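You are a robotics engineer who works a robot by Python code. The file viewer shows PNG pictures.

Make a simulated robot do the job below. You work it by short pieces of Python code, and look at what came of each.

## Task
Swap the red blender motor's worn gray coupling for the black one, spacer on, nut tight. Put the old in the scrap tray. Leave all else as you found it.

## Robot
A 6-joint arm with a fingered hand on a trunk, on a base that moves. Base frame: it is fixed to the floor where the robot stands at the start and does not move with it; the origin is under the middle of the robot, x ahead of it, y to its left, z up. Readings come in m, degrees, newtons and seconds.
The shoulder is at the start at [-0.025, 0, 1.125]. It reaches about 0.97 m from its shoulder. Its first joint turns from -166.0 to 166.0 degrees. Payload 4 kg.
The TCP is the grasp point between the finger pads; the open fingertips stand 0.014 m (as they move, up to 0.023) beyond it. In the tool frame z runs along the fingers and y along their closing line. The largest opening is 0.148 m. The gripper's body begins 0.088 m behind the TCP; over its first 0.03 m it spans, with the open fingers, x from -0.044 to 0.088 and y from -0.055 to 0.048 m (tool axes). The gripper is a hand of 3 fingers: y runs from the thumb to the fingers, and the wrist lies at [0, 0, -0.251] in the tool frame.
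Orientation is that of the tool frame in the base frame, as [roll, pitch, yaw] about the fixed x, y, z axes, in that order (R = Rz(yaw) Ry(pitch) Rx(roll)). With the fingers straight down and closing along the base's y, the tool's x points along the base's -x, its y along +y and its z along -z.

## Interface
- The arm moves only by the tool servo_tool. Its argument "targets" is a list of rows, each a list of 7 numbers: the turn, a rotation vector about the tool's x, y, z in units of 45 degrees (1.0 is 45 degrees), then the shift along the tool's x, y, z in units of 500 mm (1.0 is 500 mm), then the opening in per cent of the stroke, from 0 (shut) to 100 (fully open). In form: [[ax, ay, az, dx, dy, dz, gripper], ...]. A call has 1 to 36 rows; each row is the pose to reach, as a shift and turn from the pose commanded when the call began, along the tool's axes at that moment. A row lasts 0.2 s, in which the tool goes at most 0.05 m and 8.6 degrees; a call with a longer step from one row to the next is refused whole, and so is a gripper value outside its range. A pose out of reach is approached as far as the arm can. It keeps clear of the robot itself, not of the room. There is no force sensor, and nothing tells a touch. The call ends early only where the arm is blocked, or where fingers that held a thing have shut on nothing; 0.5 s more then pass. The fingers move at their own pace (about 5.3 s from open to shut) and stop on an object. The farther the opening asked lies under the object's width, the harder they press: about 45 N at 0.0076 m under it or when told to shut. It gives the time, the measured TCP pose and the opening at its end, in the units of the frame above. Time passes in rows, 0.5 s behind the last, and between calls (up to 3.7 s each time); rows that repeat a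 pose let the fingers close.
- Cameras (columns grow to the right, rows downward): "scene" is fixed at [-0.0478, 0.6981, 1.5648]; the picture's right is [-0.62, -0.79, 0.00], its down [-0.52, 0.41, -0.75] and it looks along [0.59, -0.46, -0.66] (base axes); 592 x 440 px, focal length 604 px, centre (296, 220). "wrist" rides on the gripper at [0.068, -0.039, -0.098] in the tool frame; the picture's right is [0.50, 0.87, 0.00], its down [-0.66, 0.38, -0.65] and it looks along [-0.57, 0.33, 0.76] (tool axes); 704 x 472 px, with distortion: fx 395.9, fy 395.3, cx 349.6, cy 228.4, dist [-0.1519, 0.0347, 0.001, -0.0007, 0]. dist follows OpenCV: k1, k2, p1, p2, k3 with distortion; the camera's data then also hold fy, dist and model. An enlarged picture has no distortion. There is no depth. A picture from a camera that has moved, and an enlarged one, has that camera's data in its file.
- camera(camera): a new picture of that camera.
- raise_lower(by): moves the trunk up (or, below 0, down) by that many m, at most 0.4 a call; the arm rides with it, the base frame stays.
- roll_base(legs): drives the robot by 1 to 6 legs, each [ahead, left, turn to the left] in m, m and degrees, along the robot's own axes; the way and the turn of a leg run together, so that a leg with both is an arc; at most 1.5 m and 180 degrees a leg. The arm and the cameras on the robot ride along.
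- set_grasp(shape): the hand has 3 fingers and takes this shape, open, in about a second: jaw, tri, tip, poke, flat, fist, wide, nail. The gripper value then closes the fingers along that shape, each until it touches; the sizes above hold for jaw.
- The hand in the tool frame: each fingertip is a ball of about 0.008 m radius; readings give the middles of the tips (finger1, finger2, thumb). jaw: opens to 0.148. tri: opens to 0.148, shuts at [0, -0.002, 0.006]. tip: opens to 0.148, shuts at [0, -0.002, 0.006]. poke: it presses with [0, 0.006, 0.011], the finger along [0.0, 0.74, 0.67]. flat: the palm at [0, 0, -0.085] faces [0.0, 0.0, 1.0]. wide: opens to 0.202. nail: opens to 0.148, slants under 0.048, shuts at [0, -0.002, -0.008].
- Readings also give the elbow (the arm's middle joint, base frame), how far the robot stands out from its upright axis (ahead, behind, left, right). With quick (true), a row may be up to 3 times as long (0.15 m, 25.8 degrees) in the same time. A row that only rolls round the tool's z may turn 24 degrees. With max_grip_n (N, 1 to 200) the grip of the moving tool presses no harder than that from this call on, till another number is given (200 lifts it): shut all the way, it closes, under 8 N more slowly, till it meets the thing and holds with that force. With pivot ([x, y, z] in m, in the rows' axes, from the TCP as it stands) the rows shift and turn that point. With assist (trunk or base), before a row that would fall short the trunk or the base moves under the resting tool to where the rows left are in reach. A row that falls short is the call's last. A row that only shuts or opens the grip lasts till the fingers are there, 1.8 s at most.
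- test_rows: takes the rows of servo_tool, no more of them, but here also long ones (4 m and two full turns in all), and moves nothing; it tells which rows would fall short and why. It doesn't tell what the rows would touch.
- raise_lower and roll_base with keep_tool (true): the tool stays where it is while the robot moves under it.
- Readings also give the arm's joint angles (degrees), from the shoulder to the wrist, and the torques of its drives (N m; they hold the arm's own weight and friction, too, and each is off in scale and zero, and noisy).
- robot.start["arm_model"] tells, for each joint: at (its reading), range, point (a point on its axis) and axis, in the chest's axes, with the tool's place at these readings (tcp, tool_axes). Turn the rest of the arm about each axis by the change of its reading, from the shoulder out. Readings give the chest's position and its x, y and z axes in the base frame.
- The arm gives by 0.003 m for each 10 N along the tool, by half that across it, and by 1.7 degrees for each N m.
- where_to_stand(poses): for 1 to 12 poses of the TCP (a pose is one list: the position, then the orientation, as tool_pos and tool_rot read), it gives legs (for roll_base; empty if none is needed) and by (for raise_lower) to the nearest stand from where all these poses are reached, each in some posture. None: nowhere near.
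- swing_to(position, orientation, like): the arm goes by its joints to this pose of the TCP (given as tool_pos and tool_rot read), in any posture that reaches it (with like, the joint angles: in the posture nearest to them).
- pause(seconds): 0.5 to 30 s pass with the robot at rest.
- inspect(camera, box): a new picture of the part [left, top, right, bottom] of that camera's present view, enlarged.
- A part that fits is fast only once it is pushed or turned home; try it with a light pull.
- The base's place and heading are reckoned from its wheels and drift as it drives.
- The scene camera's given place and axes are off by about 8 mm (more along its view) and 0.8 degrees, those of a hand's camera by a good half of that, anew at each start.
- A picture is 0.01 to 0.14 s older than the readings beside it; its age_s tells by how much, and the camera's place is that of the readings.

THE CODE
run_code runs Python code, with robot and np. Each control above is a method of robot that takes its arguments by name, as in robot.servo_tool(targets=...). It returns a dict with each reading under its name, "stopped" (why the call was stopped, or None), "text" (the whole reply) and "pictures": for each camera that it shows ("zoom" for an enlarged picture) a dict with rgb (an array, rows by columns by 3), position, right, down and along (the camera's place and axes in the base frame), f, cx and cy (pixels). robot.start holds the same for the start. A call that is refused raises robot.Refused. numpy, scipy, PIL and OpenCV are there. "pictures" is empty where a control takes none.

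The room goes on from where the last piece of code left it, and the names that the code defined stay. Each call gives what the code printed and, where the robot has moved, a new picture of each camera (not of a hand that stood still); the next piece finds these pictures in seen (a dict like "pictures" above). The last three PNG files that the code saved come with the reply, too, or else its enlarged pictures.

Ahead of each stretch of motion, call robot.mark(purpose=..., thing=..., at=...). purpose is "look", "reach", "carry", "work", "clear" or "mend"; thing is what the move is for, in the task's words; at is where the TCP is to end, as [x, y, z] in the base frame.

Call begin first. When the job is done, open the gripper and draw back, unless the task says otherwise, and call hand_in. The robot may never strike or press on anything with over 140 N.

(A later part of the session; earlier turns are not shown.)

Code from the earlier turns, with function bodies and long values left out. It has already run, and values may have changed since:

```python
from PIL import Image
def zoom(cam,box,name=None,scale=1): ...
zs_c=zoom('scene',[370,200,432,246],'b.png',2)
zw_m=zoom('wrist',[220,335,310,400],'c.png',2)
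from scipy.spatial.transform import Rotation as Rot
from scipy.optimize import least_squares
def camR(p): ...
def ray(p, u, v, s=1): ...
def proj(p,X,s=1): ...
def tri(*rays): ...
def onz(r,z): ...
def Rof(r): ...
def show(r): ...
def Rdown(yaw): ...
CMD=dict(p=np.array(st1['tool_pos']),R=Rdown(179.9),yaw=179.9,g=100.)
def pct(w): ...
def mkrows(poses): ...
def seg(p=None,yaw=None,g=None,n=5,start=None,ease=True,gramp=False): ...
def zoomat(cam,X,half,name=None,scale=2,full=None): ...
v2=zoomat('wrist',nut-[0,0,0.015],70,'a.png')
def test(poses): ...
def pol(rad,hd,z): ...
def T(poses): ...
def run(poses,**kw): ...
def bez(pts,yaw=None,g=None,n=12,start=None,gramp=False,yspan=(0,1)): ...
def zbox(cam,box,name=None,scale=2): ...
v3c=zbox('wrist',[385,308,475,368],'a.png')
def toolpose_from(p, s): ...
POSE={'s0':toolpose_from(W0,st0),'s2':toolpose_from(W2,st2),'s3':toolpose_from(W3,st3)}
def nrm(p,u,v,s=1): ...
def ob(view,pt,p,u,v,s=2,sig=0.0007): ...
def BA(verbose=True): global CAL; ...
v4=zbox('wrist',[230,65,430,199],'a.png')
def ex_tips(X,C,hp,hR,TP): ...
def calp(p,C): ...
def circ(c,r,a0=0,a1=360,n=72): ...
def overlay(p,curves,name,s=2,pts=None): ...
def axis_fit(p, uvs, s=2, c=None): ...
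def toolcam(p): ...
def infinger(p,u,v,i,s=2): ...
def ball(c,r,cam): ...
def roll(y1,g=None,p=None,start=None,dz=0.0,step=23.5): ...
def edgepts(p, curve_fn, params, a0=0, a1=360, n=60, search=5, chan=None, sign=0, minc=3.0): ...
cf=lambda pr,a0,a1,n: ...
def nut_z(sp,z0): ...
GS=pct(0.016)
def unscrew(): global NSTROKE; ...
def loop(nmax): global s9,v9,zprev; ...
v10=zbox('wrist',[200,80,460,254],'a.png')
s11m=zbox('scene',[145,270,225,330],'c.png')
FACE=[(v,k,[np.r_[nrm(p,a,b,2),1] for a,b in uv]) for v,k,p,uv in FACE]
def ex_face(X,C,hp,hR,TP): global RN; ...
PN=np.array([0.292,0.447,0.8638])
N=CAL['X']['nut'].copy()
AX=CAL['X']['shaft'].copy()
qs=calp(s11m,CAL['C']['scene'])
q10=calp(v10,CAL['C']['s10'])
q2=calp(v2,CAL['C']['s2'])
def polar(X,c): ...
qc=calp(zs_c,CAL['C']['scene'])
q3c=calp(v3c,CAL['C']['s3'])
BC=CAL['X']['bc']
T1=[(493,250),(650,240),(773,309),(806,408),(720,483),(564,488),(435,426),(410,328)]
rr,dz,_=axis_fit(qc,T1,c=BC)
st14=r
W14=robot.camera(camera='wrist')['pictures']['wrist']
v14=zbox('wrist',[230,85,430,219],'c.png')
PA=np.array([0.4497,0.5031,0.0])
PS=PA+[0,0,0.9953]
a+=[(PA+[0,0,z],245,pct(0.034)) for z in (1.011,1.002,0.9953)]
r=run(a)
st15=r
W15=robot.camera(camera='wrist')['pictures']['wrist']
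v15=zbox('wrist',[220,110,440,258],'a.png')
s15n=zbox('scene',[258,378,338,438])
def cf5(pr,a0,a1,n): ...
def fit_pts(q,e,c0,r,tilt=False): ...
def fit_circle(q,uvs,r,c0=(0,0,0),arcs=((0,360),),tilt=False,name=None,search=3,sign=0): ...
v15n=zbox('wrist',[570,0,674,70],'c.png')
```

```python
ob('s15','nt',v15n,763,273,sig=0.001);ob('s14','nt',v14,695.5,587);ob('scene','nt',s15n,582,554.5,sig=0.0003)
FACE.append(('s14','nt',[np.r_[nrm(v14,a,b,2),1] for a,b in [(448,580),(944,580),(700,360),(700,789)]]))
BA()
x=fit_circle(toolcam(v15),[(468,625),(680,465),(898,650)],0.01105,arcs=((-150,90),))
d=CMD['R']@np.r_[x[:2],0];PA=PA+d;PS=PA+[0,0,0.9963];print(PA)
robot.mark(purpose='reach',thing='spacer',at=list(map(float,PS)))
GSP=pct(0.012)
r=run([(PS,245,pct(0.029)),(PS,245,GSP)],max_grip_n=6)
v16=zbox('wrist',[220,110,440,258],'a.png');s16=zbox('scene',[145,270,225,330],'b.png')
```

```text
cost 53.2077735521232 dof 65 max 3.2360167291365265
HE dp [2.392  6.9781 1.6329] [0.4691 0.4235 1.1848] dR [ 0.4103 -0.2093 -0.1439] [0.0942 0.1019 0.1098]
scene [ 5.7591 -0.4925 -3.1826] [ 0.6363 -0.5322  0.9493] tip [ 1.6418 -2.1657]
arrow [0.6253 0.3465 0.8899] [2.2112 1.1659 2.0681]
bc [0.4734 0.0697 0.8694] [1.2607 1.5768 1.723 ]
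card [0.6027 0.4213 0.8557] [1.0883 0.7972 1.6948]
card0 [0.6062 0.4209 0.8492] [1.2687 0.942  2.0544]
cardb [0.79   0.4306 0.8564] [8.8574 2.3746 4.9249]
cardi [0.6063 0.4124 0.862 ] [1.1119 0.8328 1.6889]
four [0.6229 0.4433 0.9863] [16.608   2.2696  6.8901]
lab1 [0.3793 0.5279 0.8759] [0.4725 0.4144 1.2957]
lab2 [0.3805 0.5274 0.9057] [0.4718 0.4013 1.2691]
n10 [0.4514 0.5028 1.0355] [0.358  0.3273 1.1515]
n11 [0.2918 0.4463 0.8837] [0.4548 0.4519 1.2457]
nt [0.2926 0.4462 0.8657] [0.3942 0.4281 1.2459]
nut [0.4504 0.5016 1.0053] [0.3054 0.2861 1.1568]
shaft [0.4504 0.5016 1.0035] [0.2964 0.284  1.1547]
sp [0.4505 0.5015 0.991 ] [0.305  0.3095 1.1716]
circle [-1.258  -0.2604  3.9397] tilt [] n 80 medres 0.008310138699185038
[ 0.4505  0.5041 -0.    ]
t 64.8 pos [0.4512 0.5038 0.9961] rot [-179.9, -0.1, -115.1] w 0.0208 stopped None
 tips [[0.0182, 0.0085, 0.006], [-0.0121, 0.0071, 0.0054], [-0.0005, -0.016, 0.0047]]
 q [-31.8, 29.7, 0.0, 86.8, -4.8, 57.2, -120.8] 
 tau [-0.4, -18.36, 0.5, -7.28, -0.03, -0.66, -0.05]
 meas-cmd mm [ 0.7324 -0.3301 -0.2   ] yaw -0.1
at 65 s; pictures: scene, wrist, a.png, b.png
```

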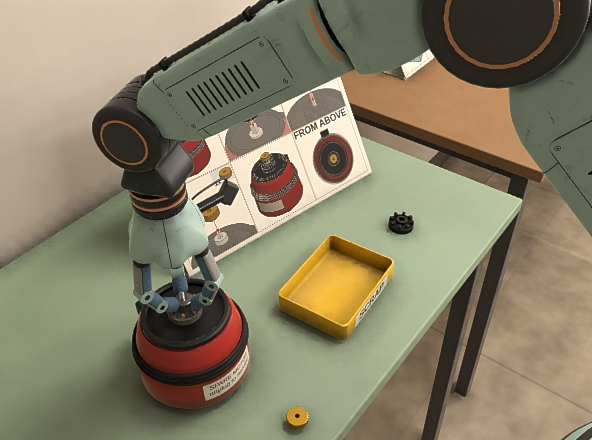

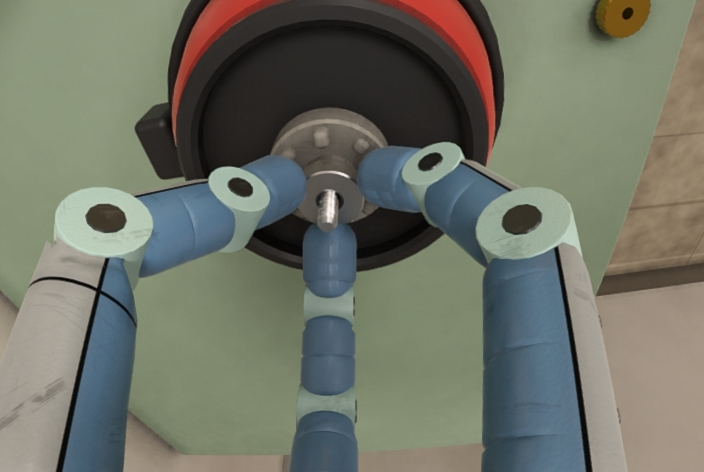

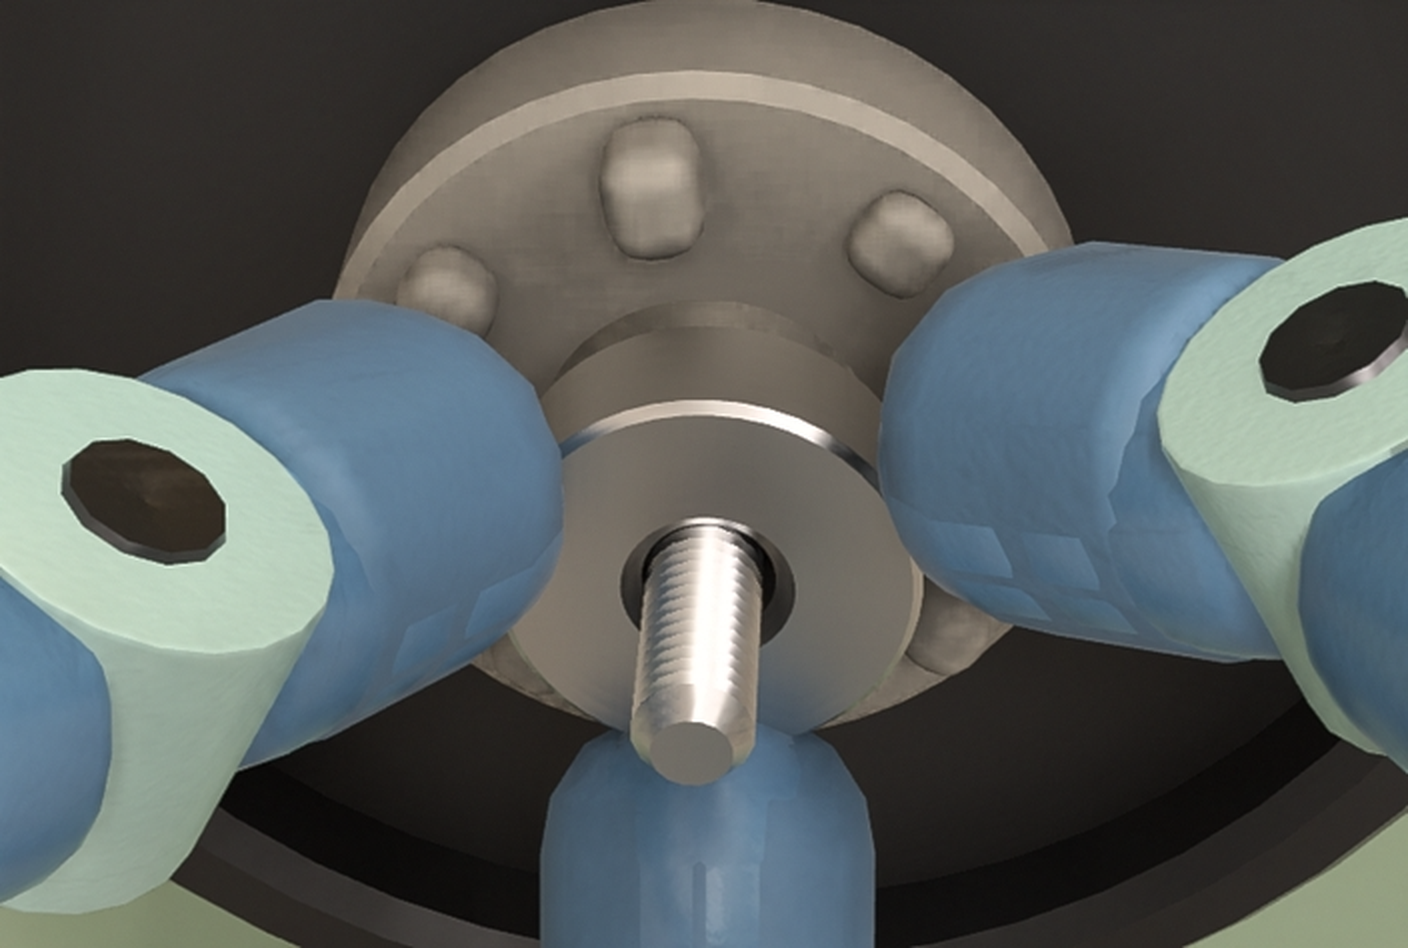

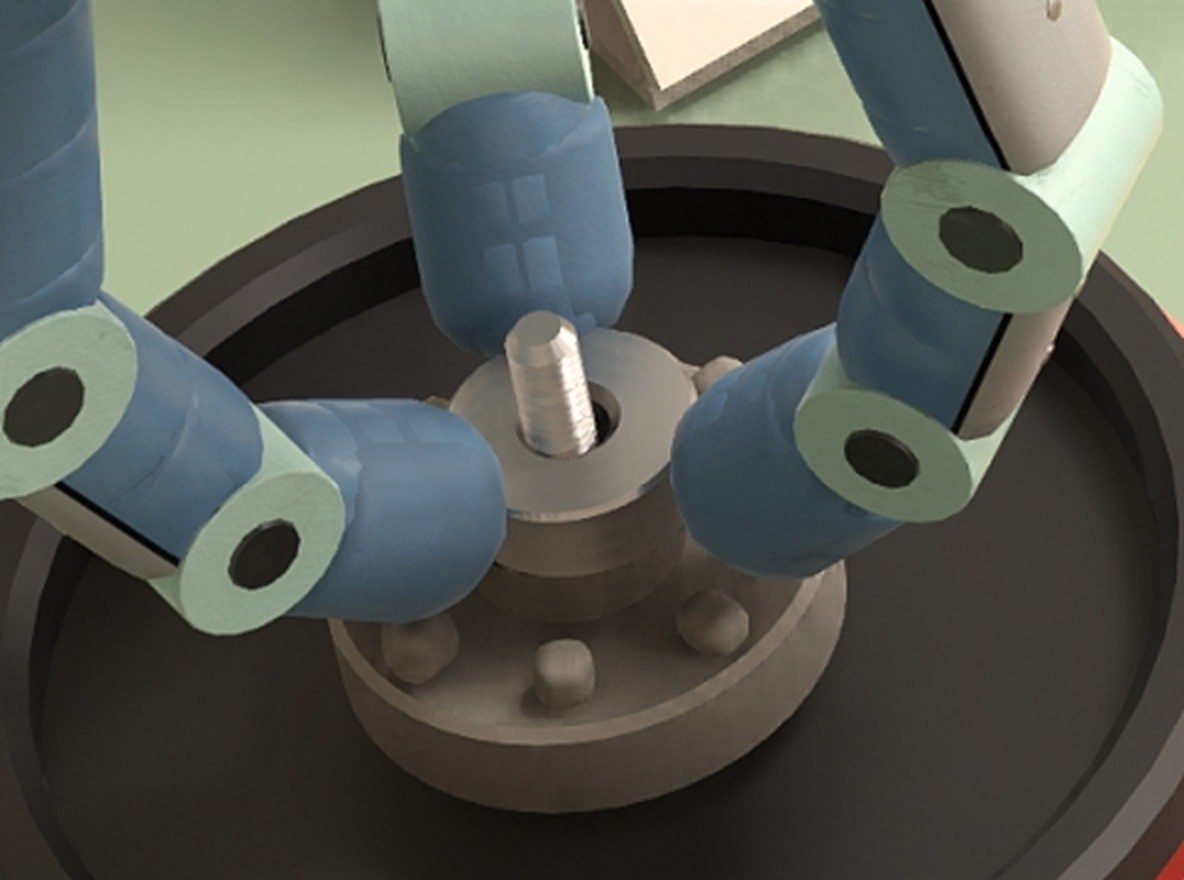

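```python
robot.mark(purpose='carry',thing='spacer',at=list(map(float,PS+[0,0,0.008])))
r=run([(PS+[0,0,d],245,GSP) for d in (0.0007,0.0015,0.003,0.0055,0.008)])
v17=zbox('wrist',[220,110,440,258],'a.png');s17=zbox('scene',[145,270,225,330],'b.png')
```

```text
t 66.3 pos [0.4505 0.502  1.0045] rot [-179.9, -0.1, -115.1] w 0.018 stopped None
 tips [[0.0104, 0.0063, 0.0023], [-0.008, 0.0044, 0.0028], [-0.0005, -0.0132, 0.0028]]
 q [-31.7, 29.1, 0.0, 86.4, -4.8, 58.1, -121.0] 
 tau [-0.58, -18.56, 0.6, -7.06, 0.01, 0.02, -0.03]
 meas-cmd mm [ 0.0324 -2.1301  0.2   ] yaw -0.1
at 66 s; pictures: scene, wrist, a.png, b.png
```

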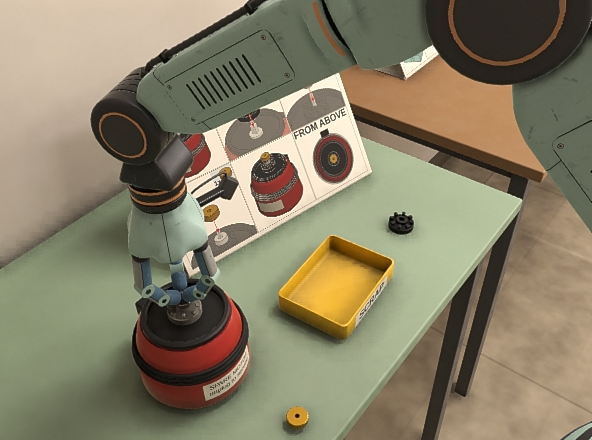

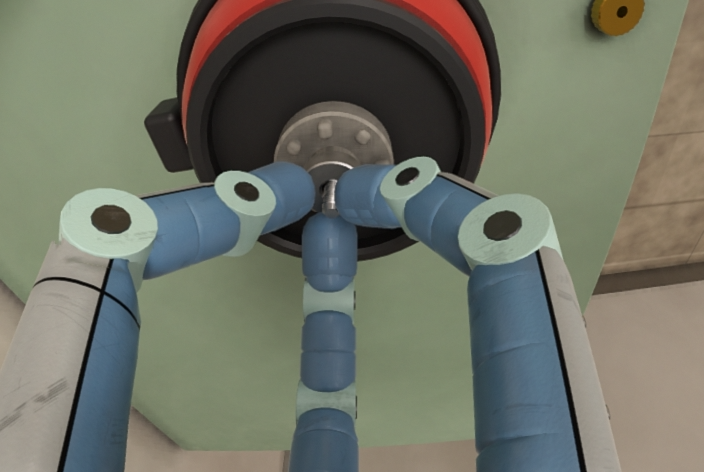

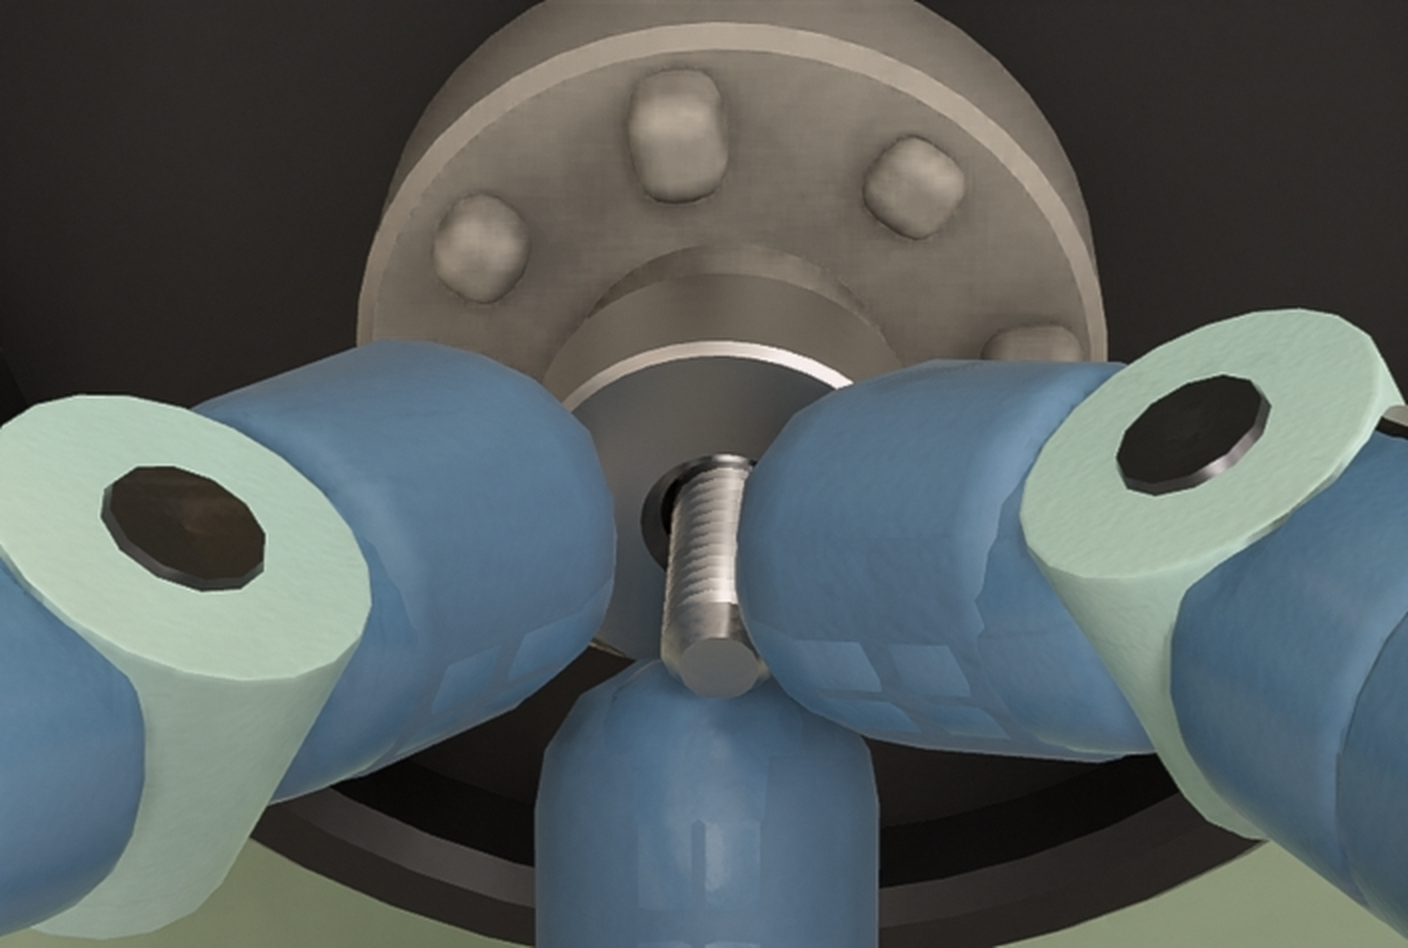

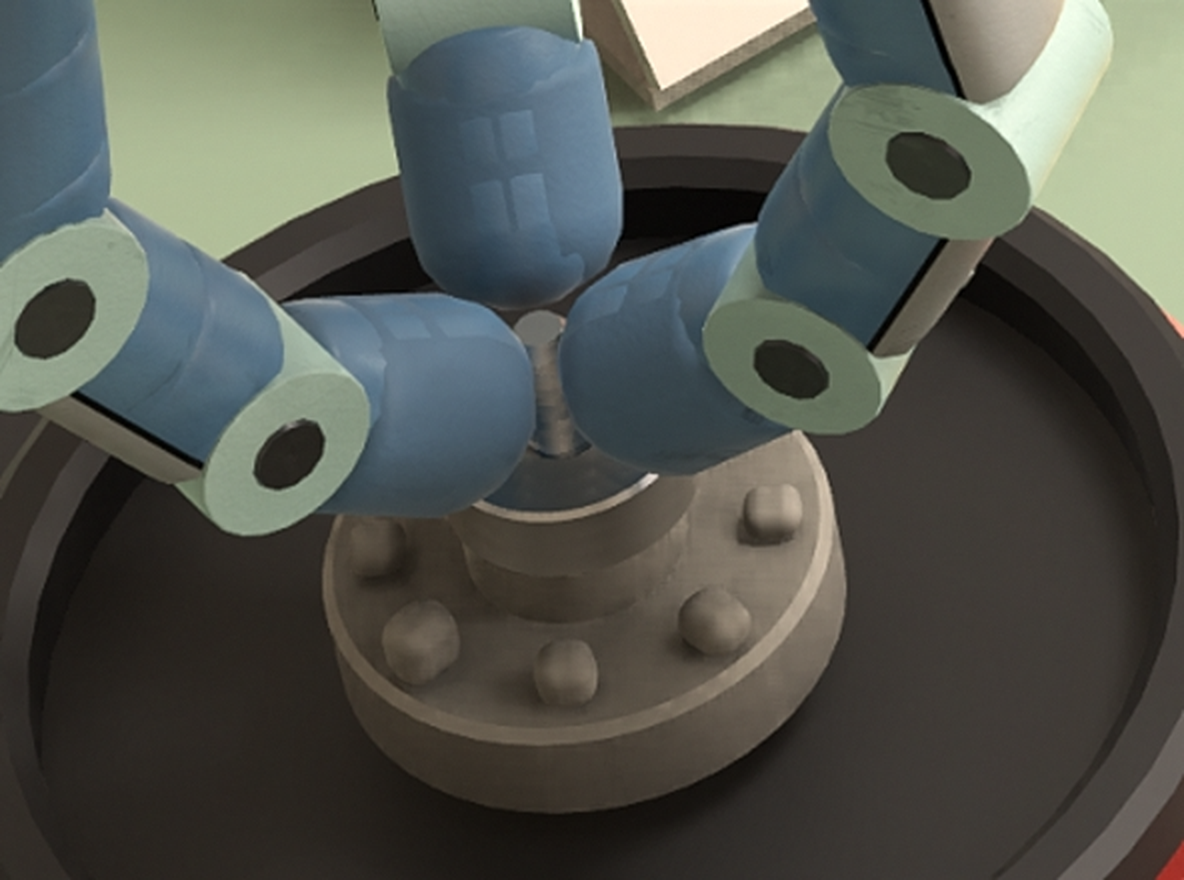

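```python
PA=np.array([0.4503,0.5038,0.0])
PS=PA+[0,0,0.9943]
robot.mark(purpose='mend',thing='spacer',at=list(map(float,PS)))
g=pct(0.026)
r=run([(CMD['p'],245,g)]+[(PS+[0,0,d],245,g) for d in (0.006,0.002,0)],max_grip_n=15)
v18=zbox('wrist',[220,110,440,258]);s18=zbox('scene',[145,270,225,330],'b.png')
x=fit_circle(toolcam(v18),None,0.01105,c0=(0,0,0.003),arcs=((-70,10),(70,110),(190,230)),name='a.png',search=8)
```

```text
t 67.8 pos [0.4508 0.5027 0.9956] rot [-179.9, 0.0, -115.2] w 0.0265 stopped None
 tips [[0.0176, 0.0103, 0.0059], [-0.0179, 0.0095, 0.0047], [-0.0008, -0.0207, 0.0056]]
 q [-31.7, 29.6, 0.0, 87.1, -4.8, 56.8, -120.9] 
 tau [0.03, -16.64, 0.47, -5.25, 0.04, 0.08, -0.06]
 meas-cmd mm [ 0.5 -1.1  1.3] yaw -0.2
circle [-1.1101  0.4473  6.2075] tilt [] n 44 medres 0.019538251916691
at 68 s; pictures: scene, wrist, b.png, a.png
```

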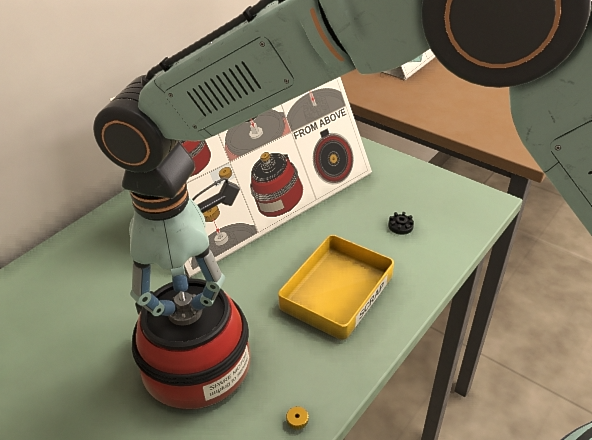

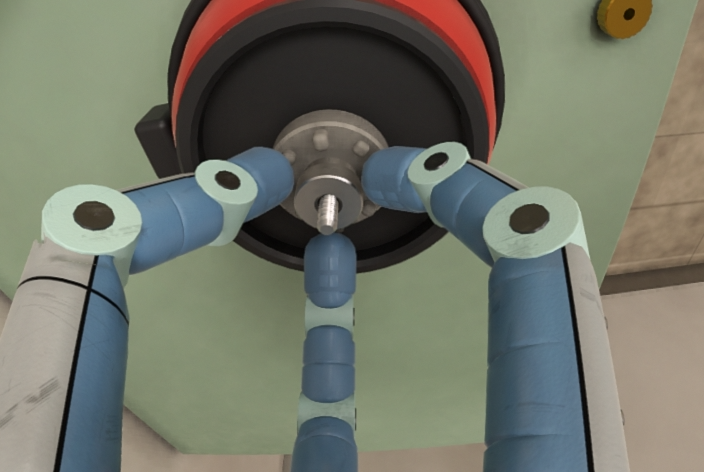

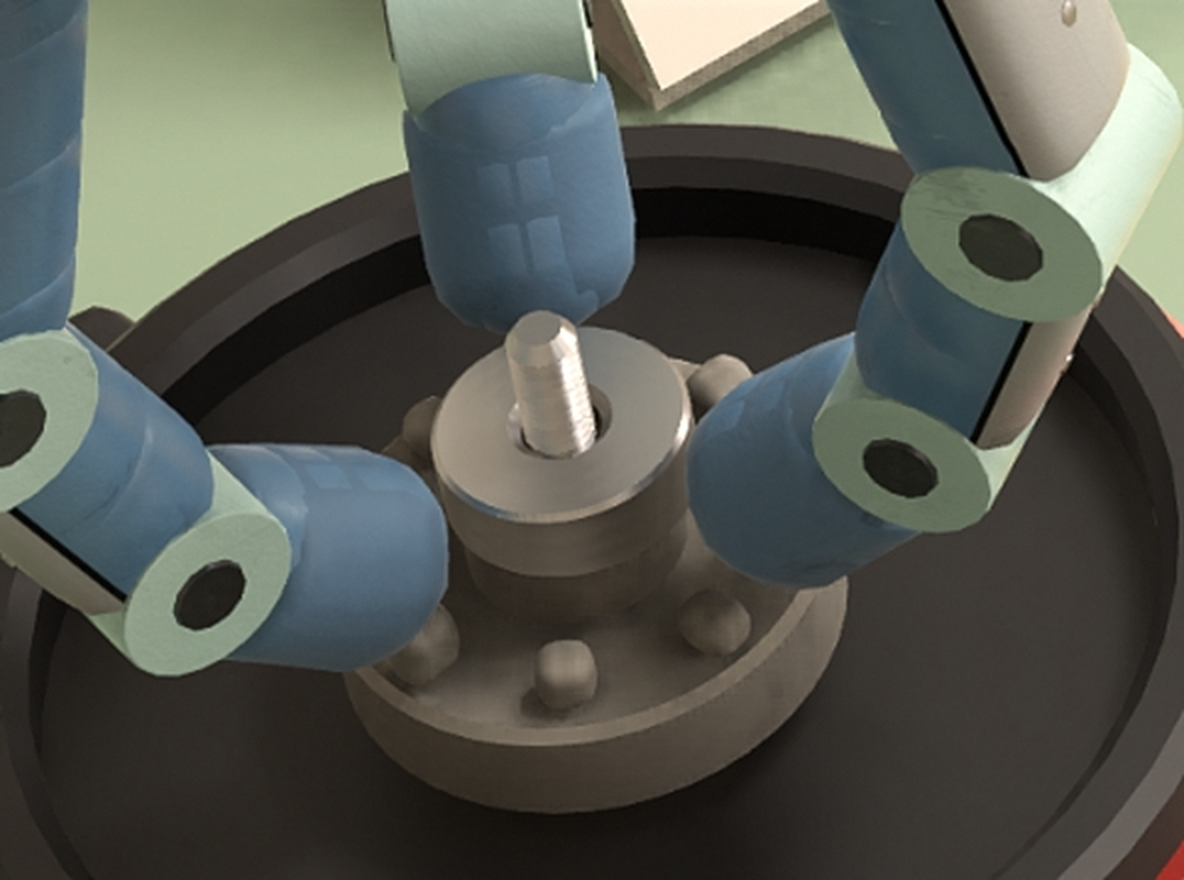

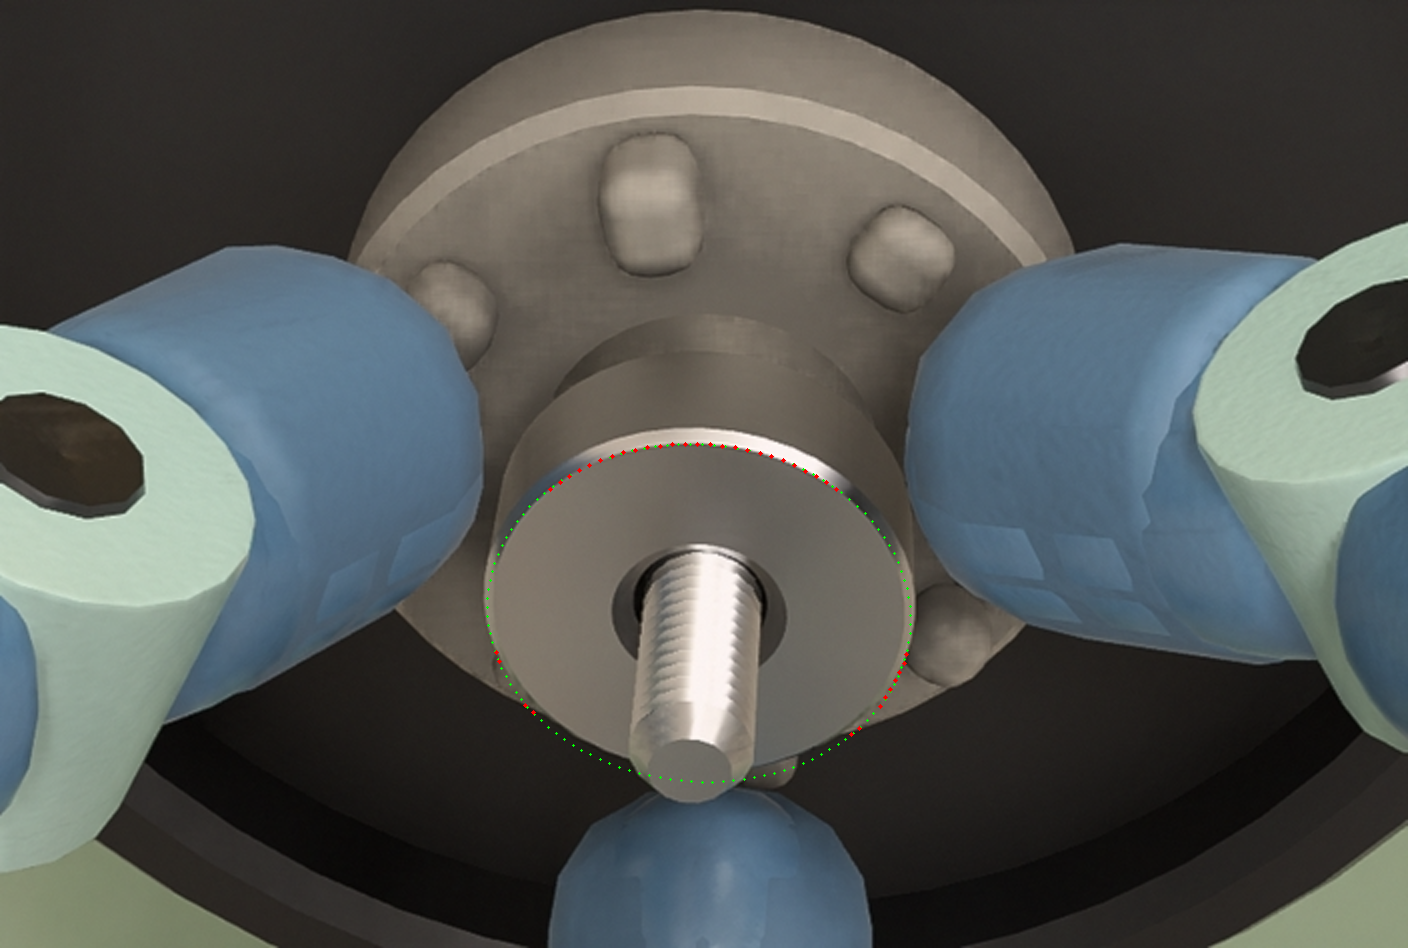

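```python
x=fit_circle(toolcam(v18),[(485,590),(695,428),(913,610)],0.01105,arcs=((-130,70),))
r=run([(PS,245,GSP)],max_grip_n=15)
v19=zbox('wrist',[220,110,440,258],'a.png');s19=zbox('scene',[145,270,225,330],'b.png')
```

```text
circle [ 0.6388 -0.3507  4.6636] tilt [] n 66 medres 0.010170040973878254
t 69.0 pos [0.4508 0.5017 0.997 ] rot [-179.8, -0.1, -115.2] w 0.0208 stopped None
 tips [[0.0175, 0.0099, 0.0077], [-0.0114, 0.0059, 0.0016], [0.0003, -0.0189, 0.0058]]
 q [-31.7, 29.6, 0.0, 87.1, -4.9, 56.9, -120.8] 
 tau [-1.01, -15.96, 0.4, -4.73, 0.27, 0.3, 0.0]
 meas-cmd mm [ 0.5 -2.1  2.7] yaw -0.2
at 69 s; pictures: scene, wrist, a.png, b.png
```

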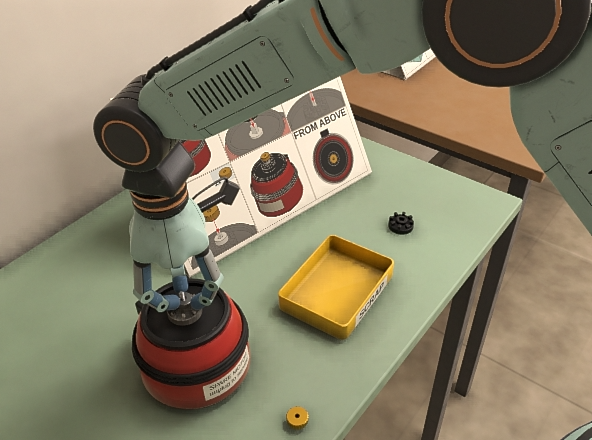

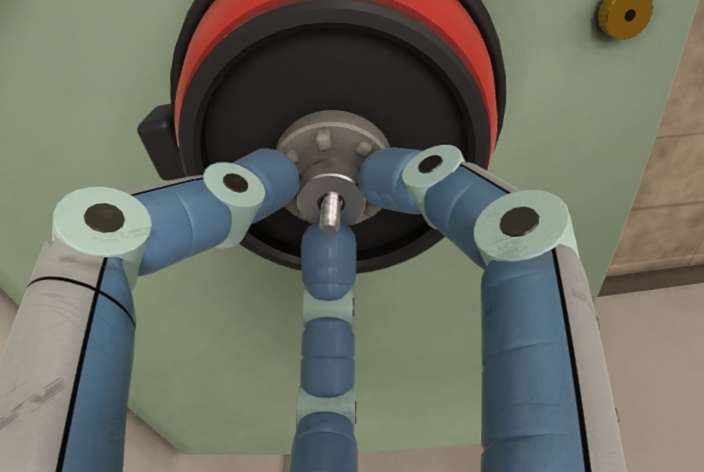

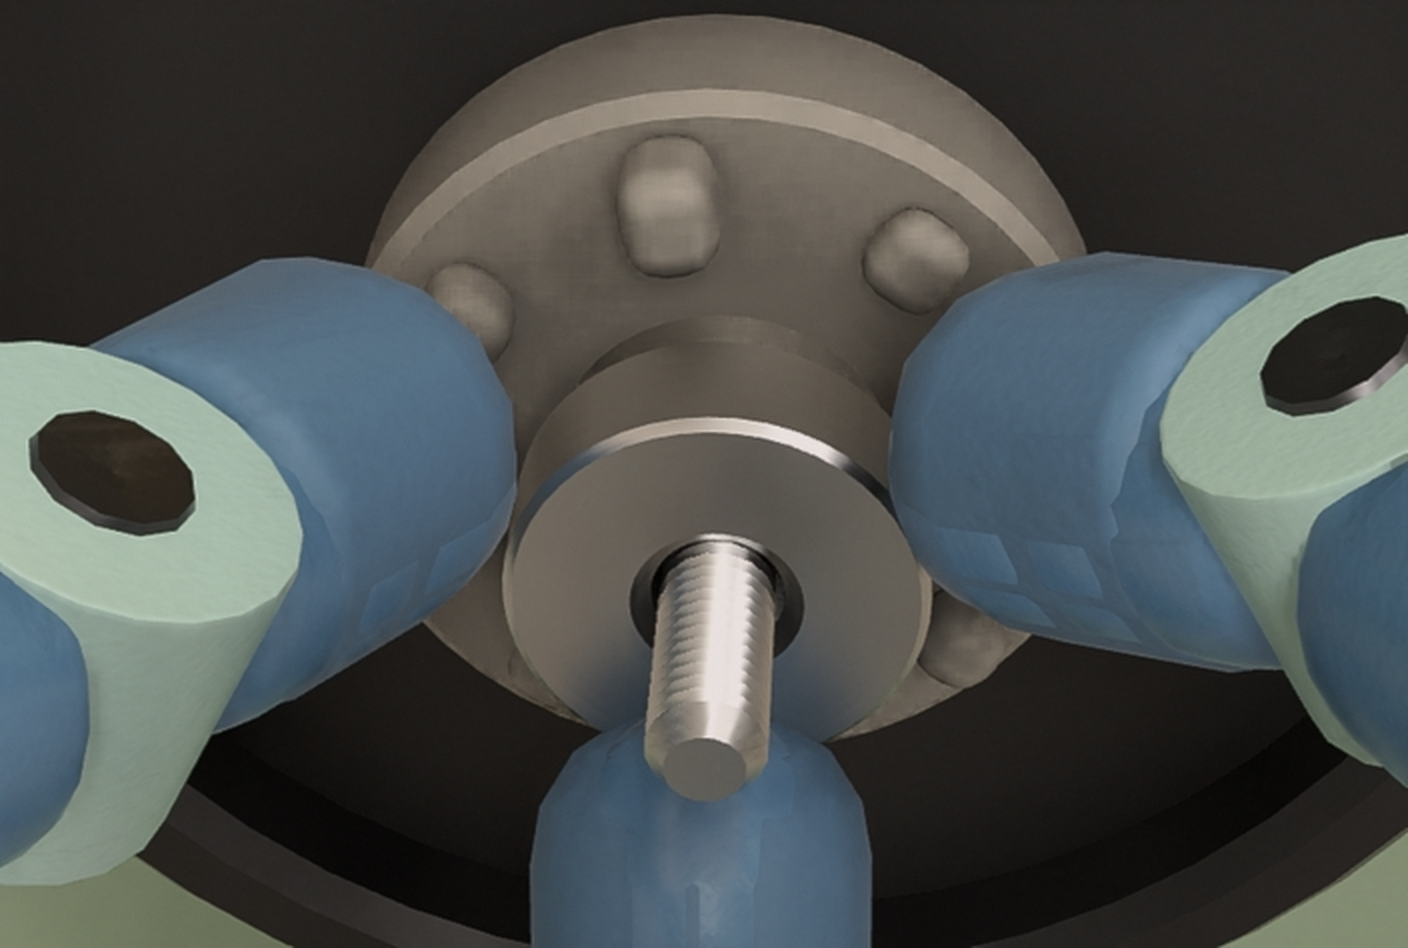

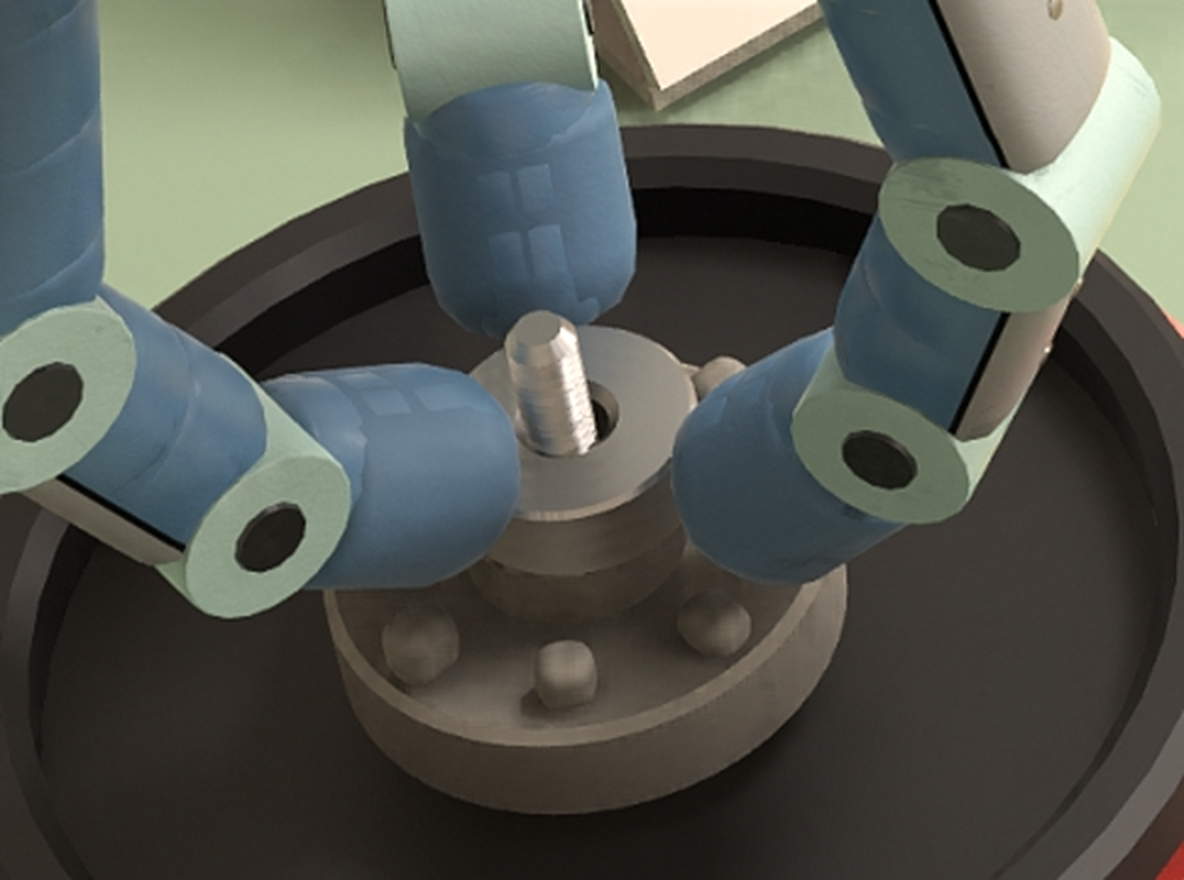

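```python
x=fit_circle(toolcam(v16),[(560,447),(705,400),(923,590),(520,660)],0.01105,arcs=((-75,20),(65,100)))
PA=np.array([0.4503,0.5035,0.0])
PS=PA+[0,0,0.9976]
robot.mark(purpose='mend',thing='spacer',at=list(map(float,PS)))
g=pct(0.025)
r=run([(CMD['p']+[0,0,0.0015],245,g),(PS,245,g),(PS,245,g)],max_grip_n=5)
v20=zbox('wrist',[220,110,440,258],'a.png');s20=zbox('scene',[145,270,225,330],'b.png')
```

```text
circle [ 1.7516 -0.4849  5.5367] tilt [] n 41 medres 0.010609806719553971
t 70.0 pos [0.4506 0.5027 0.9982] rot [-179.9, -0.1, -115.2] w 0.0266 stopped None
 tips [[0.0181, 0.0097, 0.006], [-0.0187, 0.0112, 0.0061], [-0.0006, -0.0198, 0.0061]]
 q [-31.8, 29.4, 0.0, 86.9, -4.8, 57.2, -120.8] 
 tau [-0.34, -18.72, 0.53, -7.15, 0.08, 0.04, -0.05]
 meas-cmd mm [ 0.3 -0.8  0.6] yaw -0.2
at 70 s; pictures: scene, wrist, a.png, b.png
```

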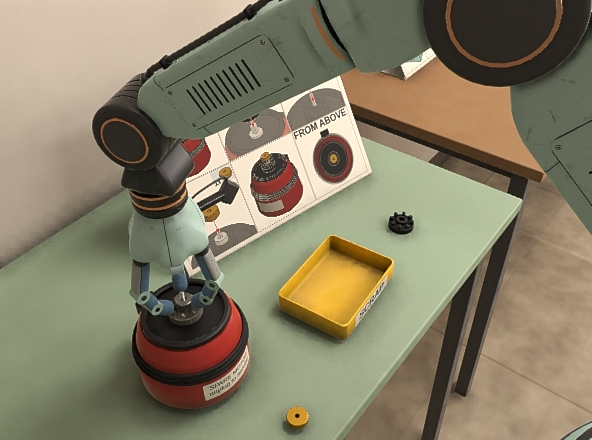

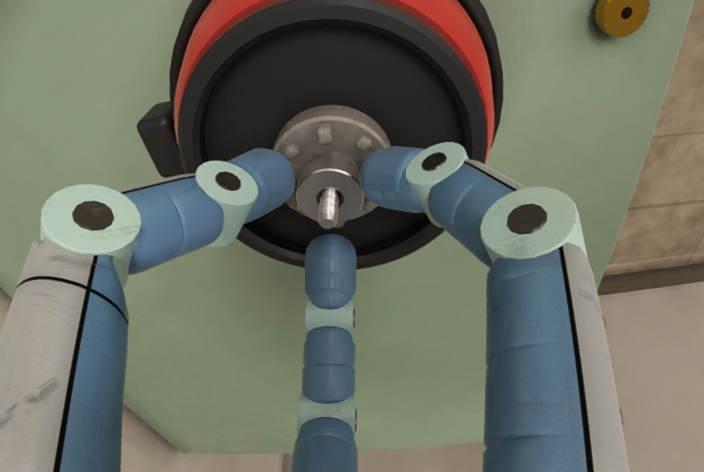

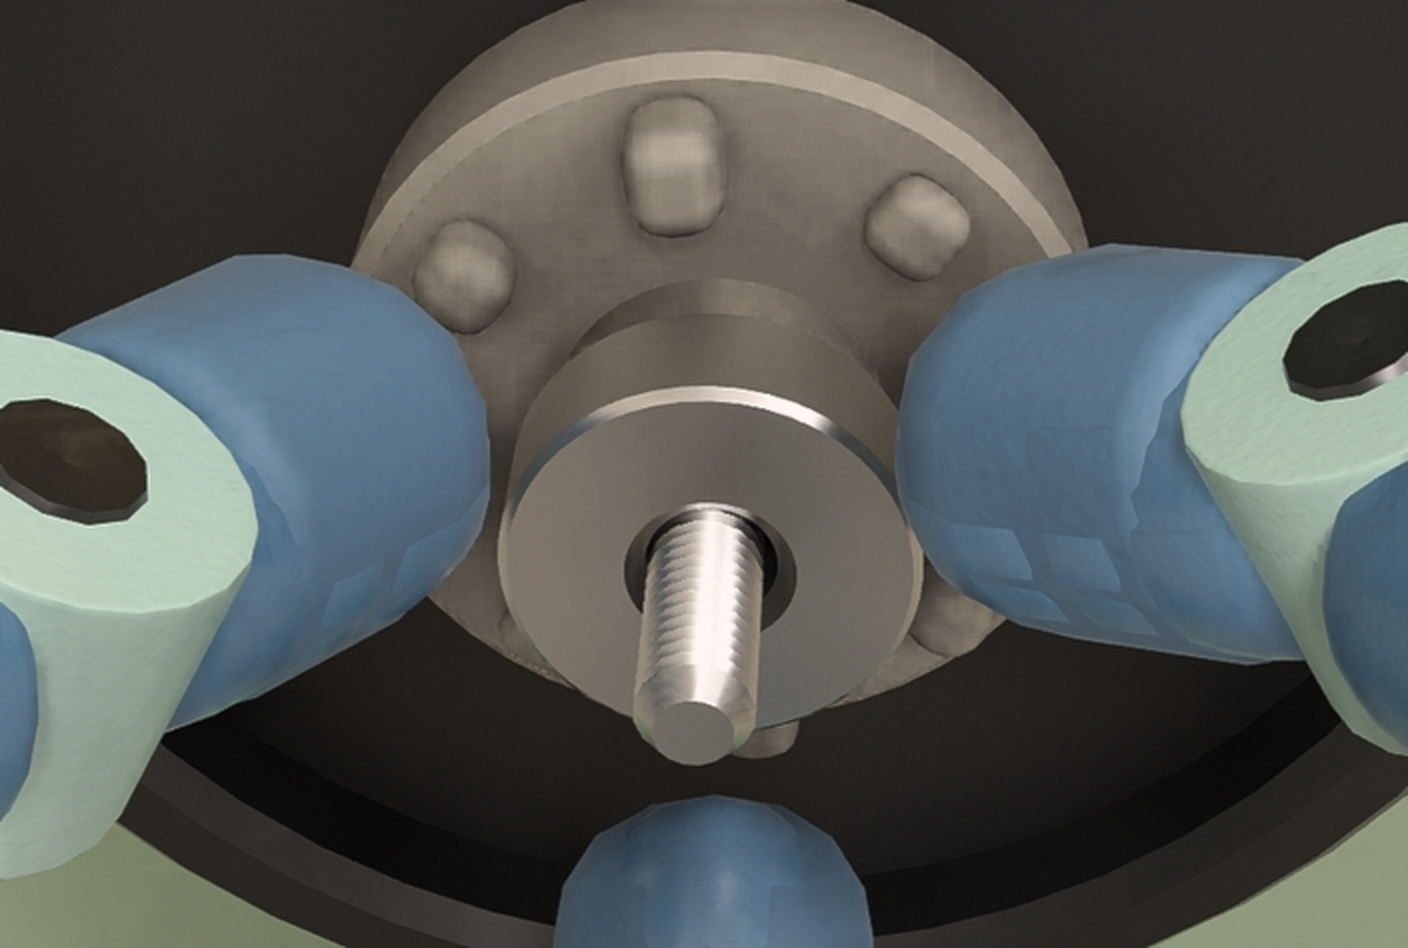

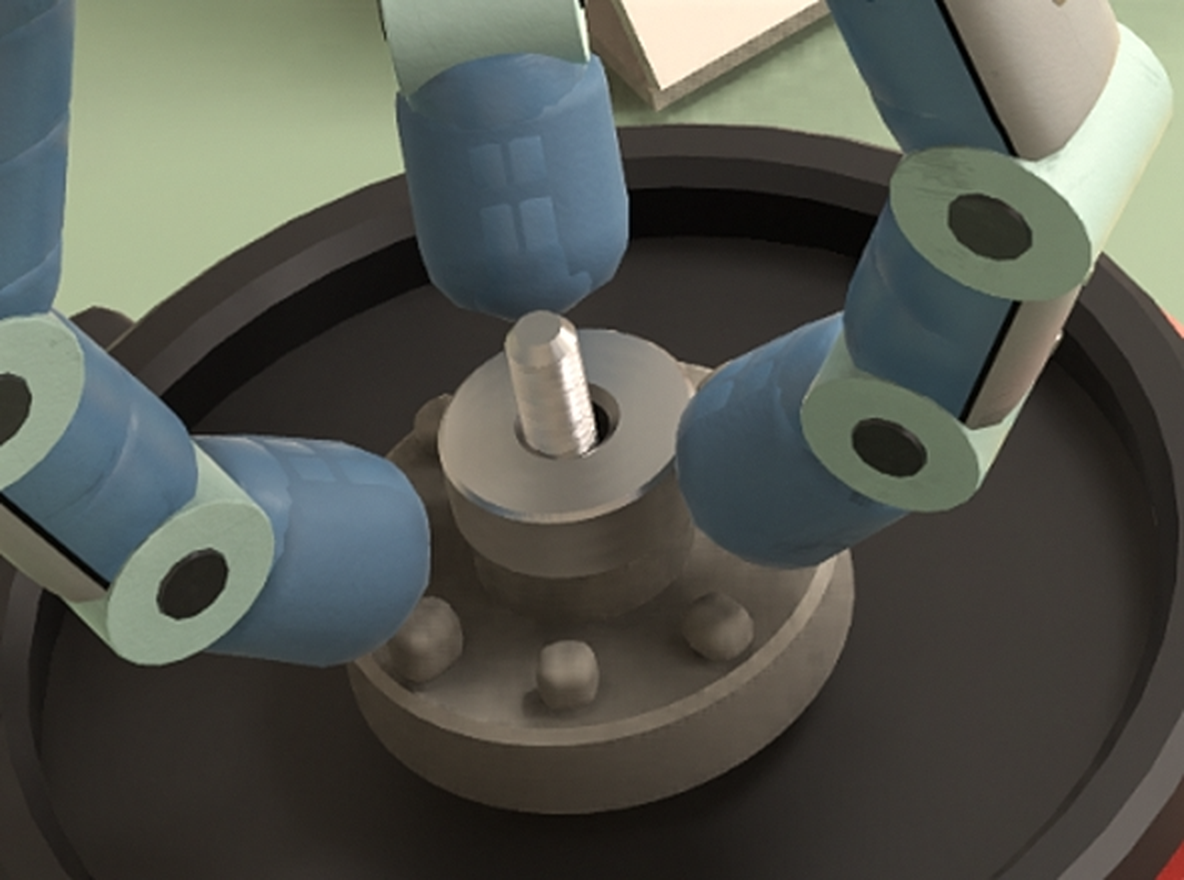

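```python
x=fit_circle(toolcam(v20),[(498,550),(708,386),(923,570)],0.01105,arcs=((-130,20),(60,80)))
r=run([(PS,245,pct(0.018))],max_grip_n=5)
v21=zbox('wrist',[220,110,440,258],'a.png');s21=zbox('scene',[145,270,225,330],'b.png')
```

```text
circle [ 1.491  -0.2908  7.3184] tilt [] n 56 medres 0.011002478038399204
t 71.3 pos [0.4506 0.5028 0.9997] rot [-179.9, -0.1, -115.2] w 0.0206 stopped None
 tips [[0.013, 0.0075, 0.0039], [-0.0114, 0.0062, 0.0042], [0.0003, -0.0161, 0.0053]]
 q [-31.8, 29.4, 0.0, 86.9, -4.8, 57.3, -120.8] 
 tau [-0.36, -17.92, 0.64, -6.47, -0.01, 0.01, -0.03]
 meas-cmd mm [ 0.3 -0.7  2.1] yaw -0.2
at 71 s; pictures: scene, wrist, a.png, b.png
```

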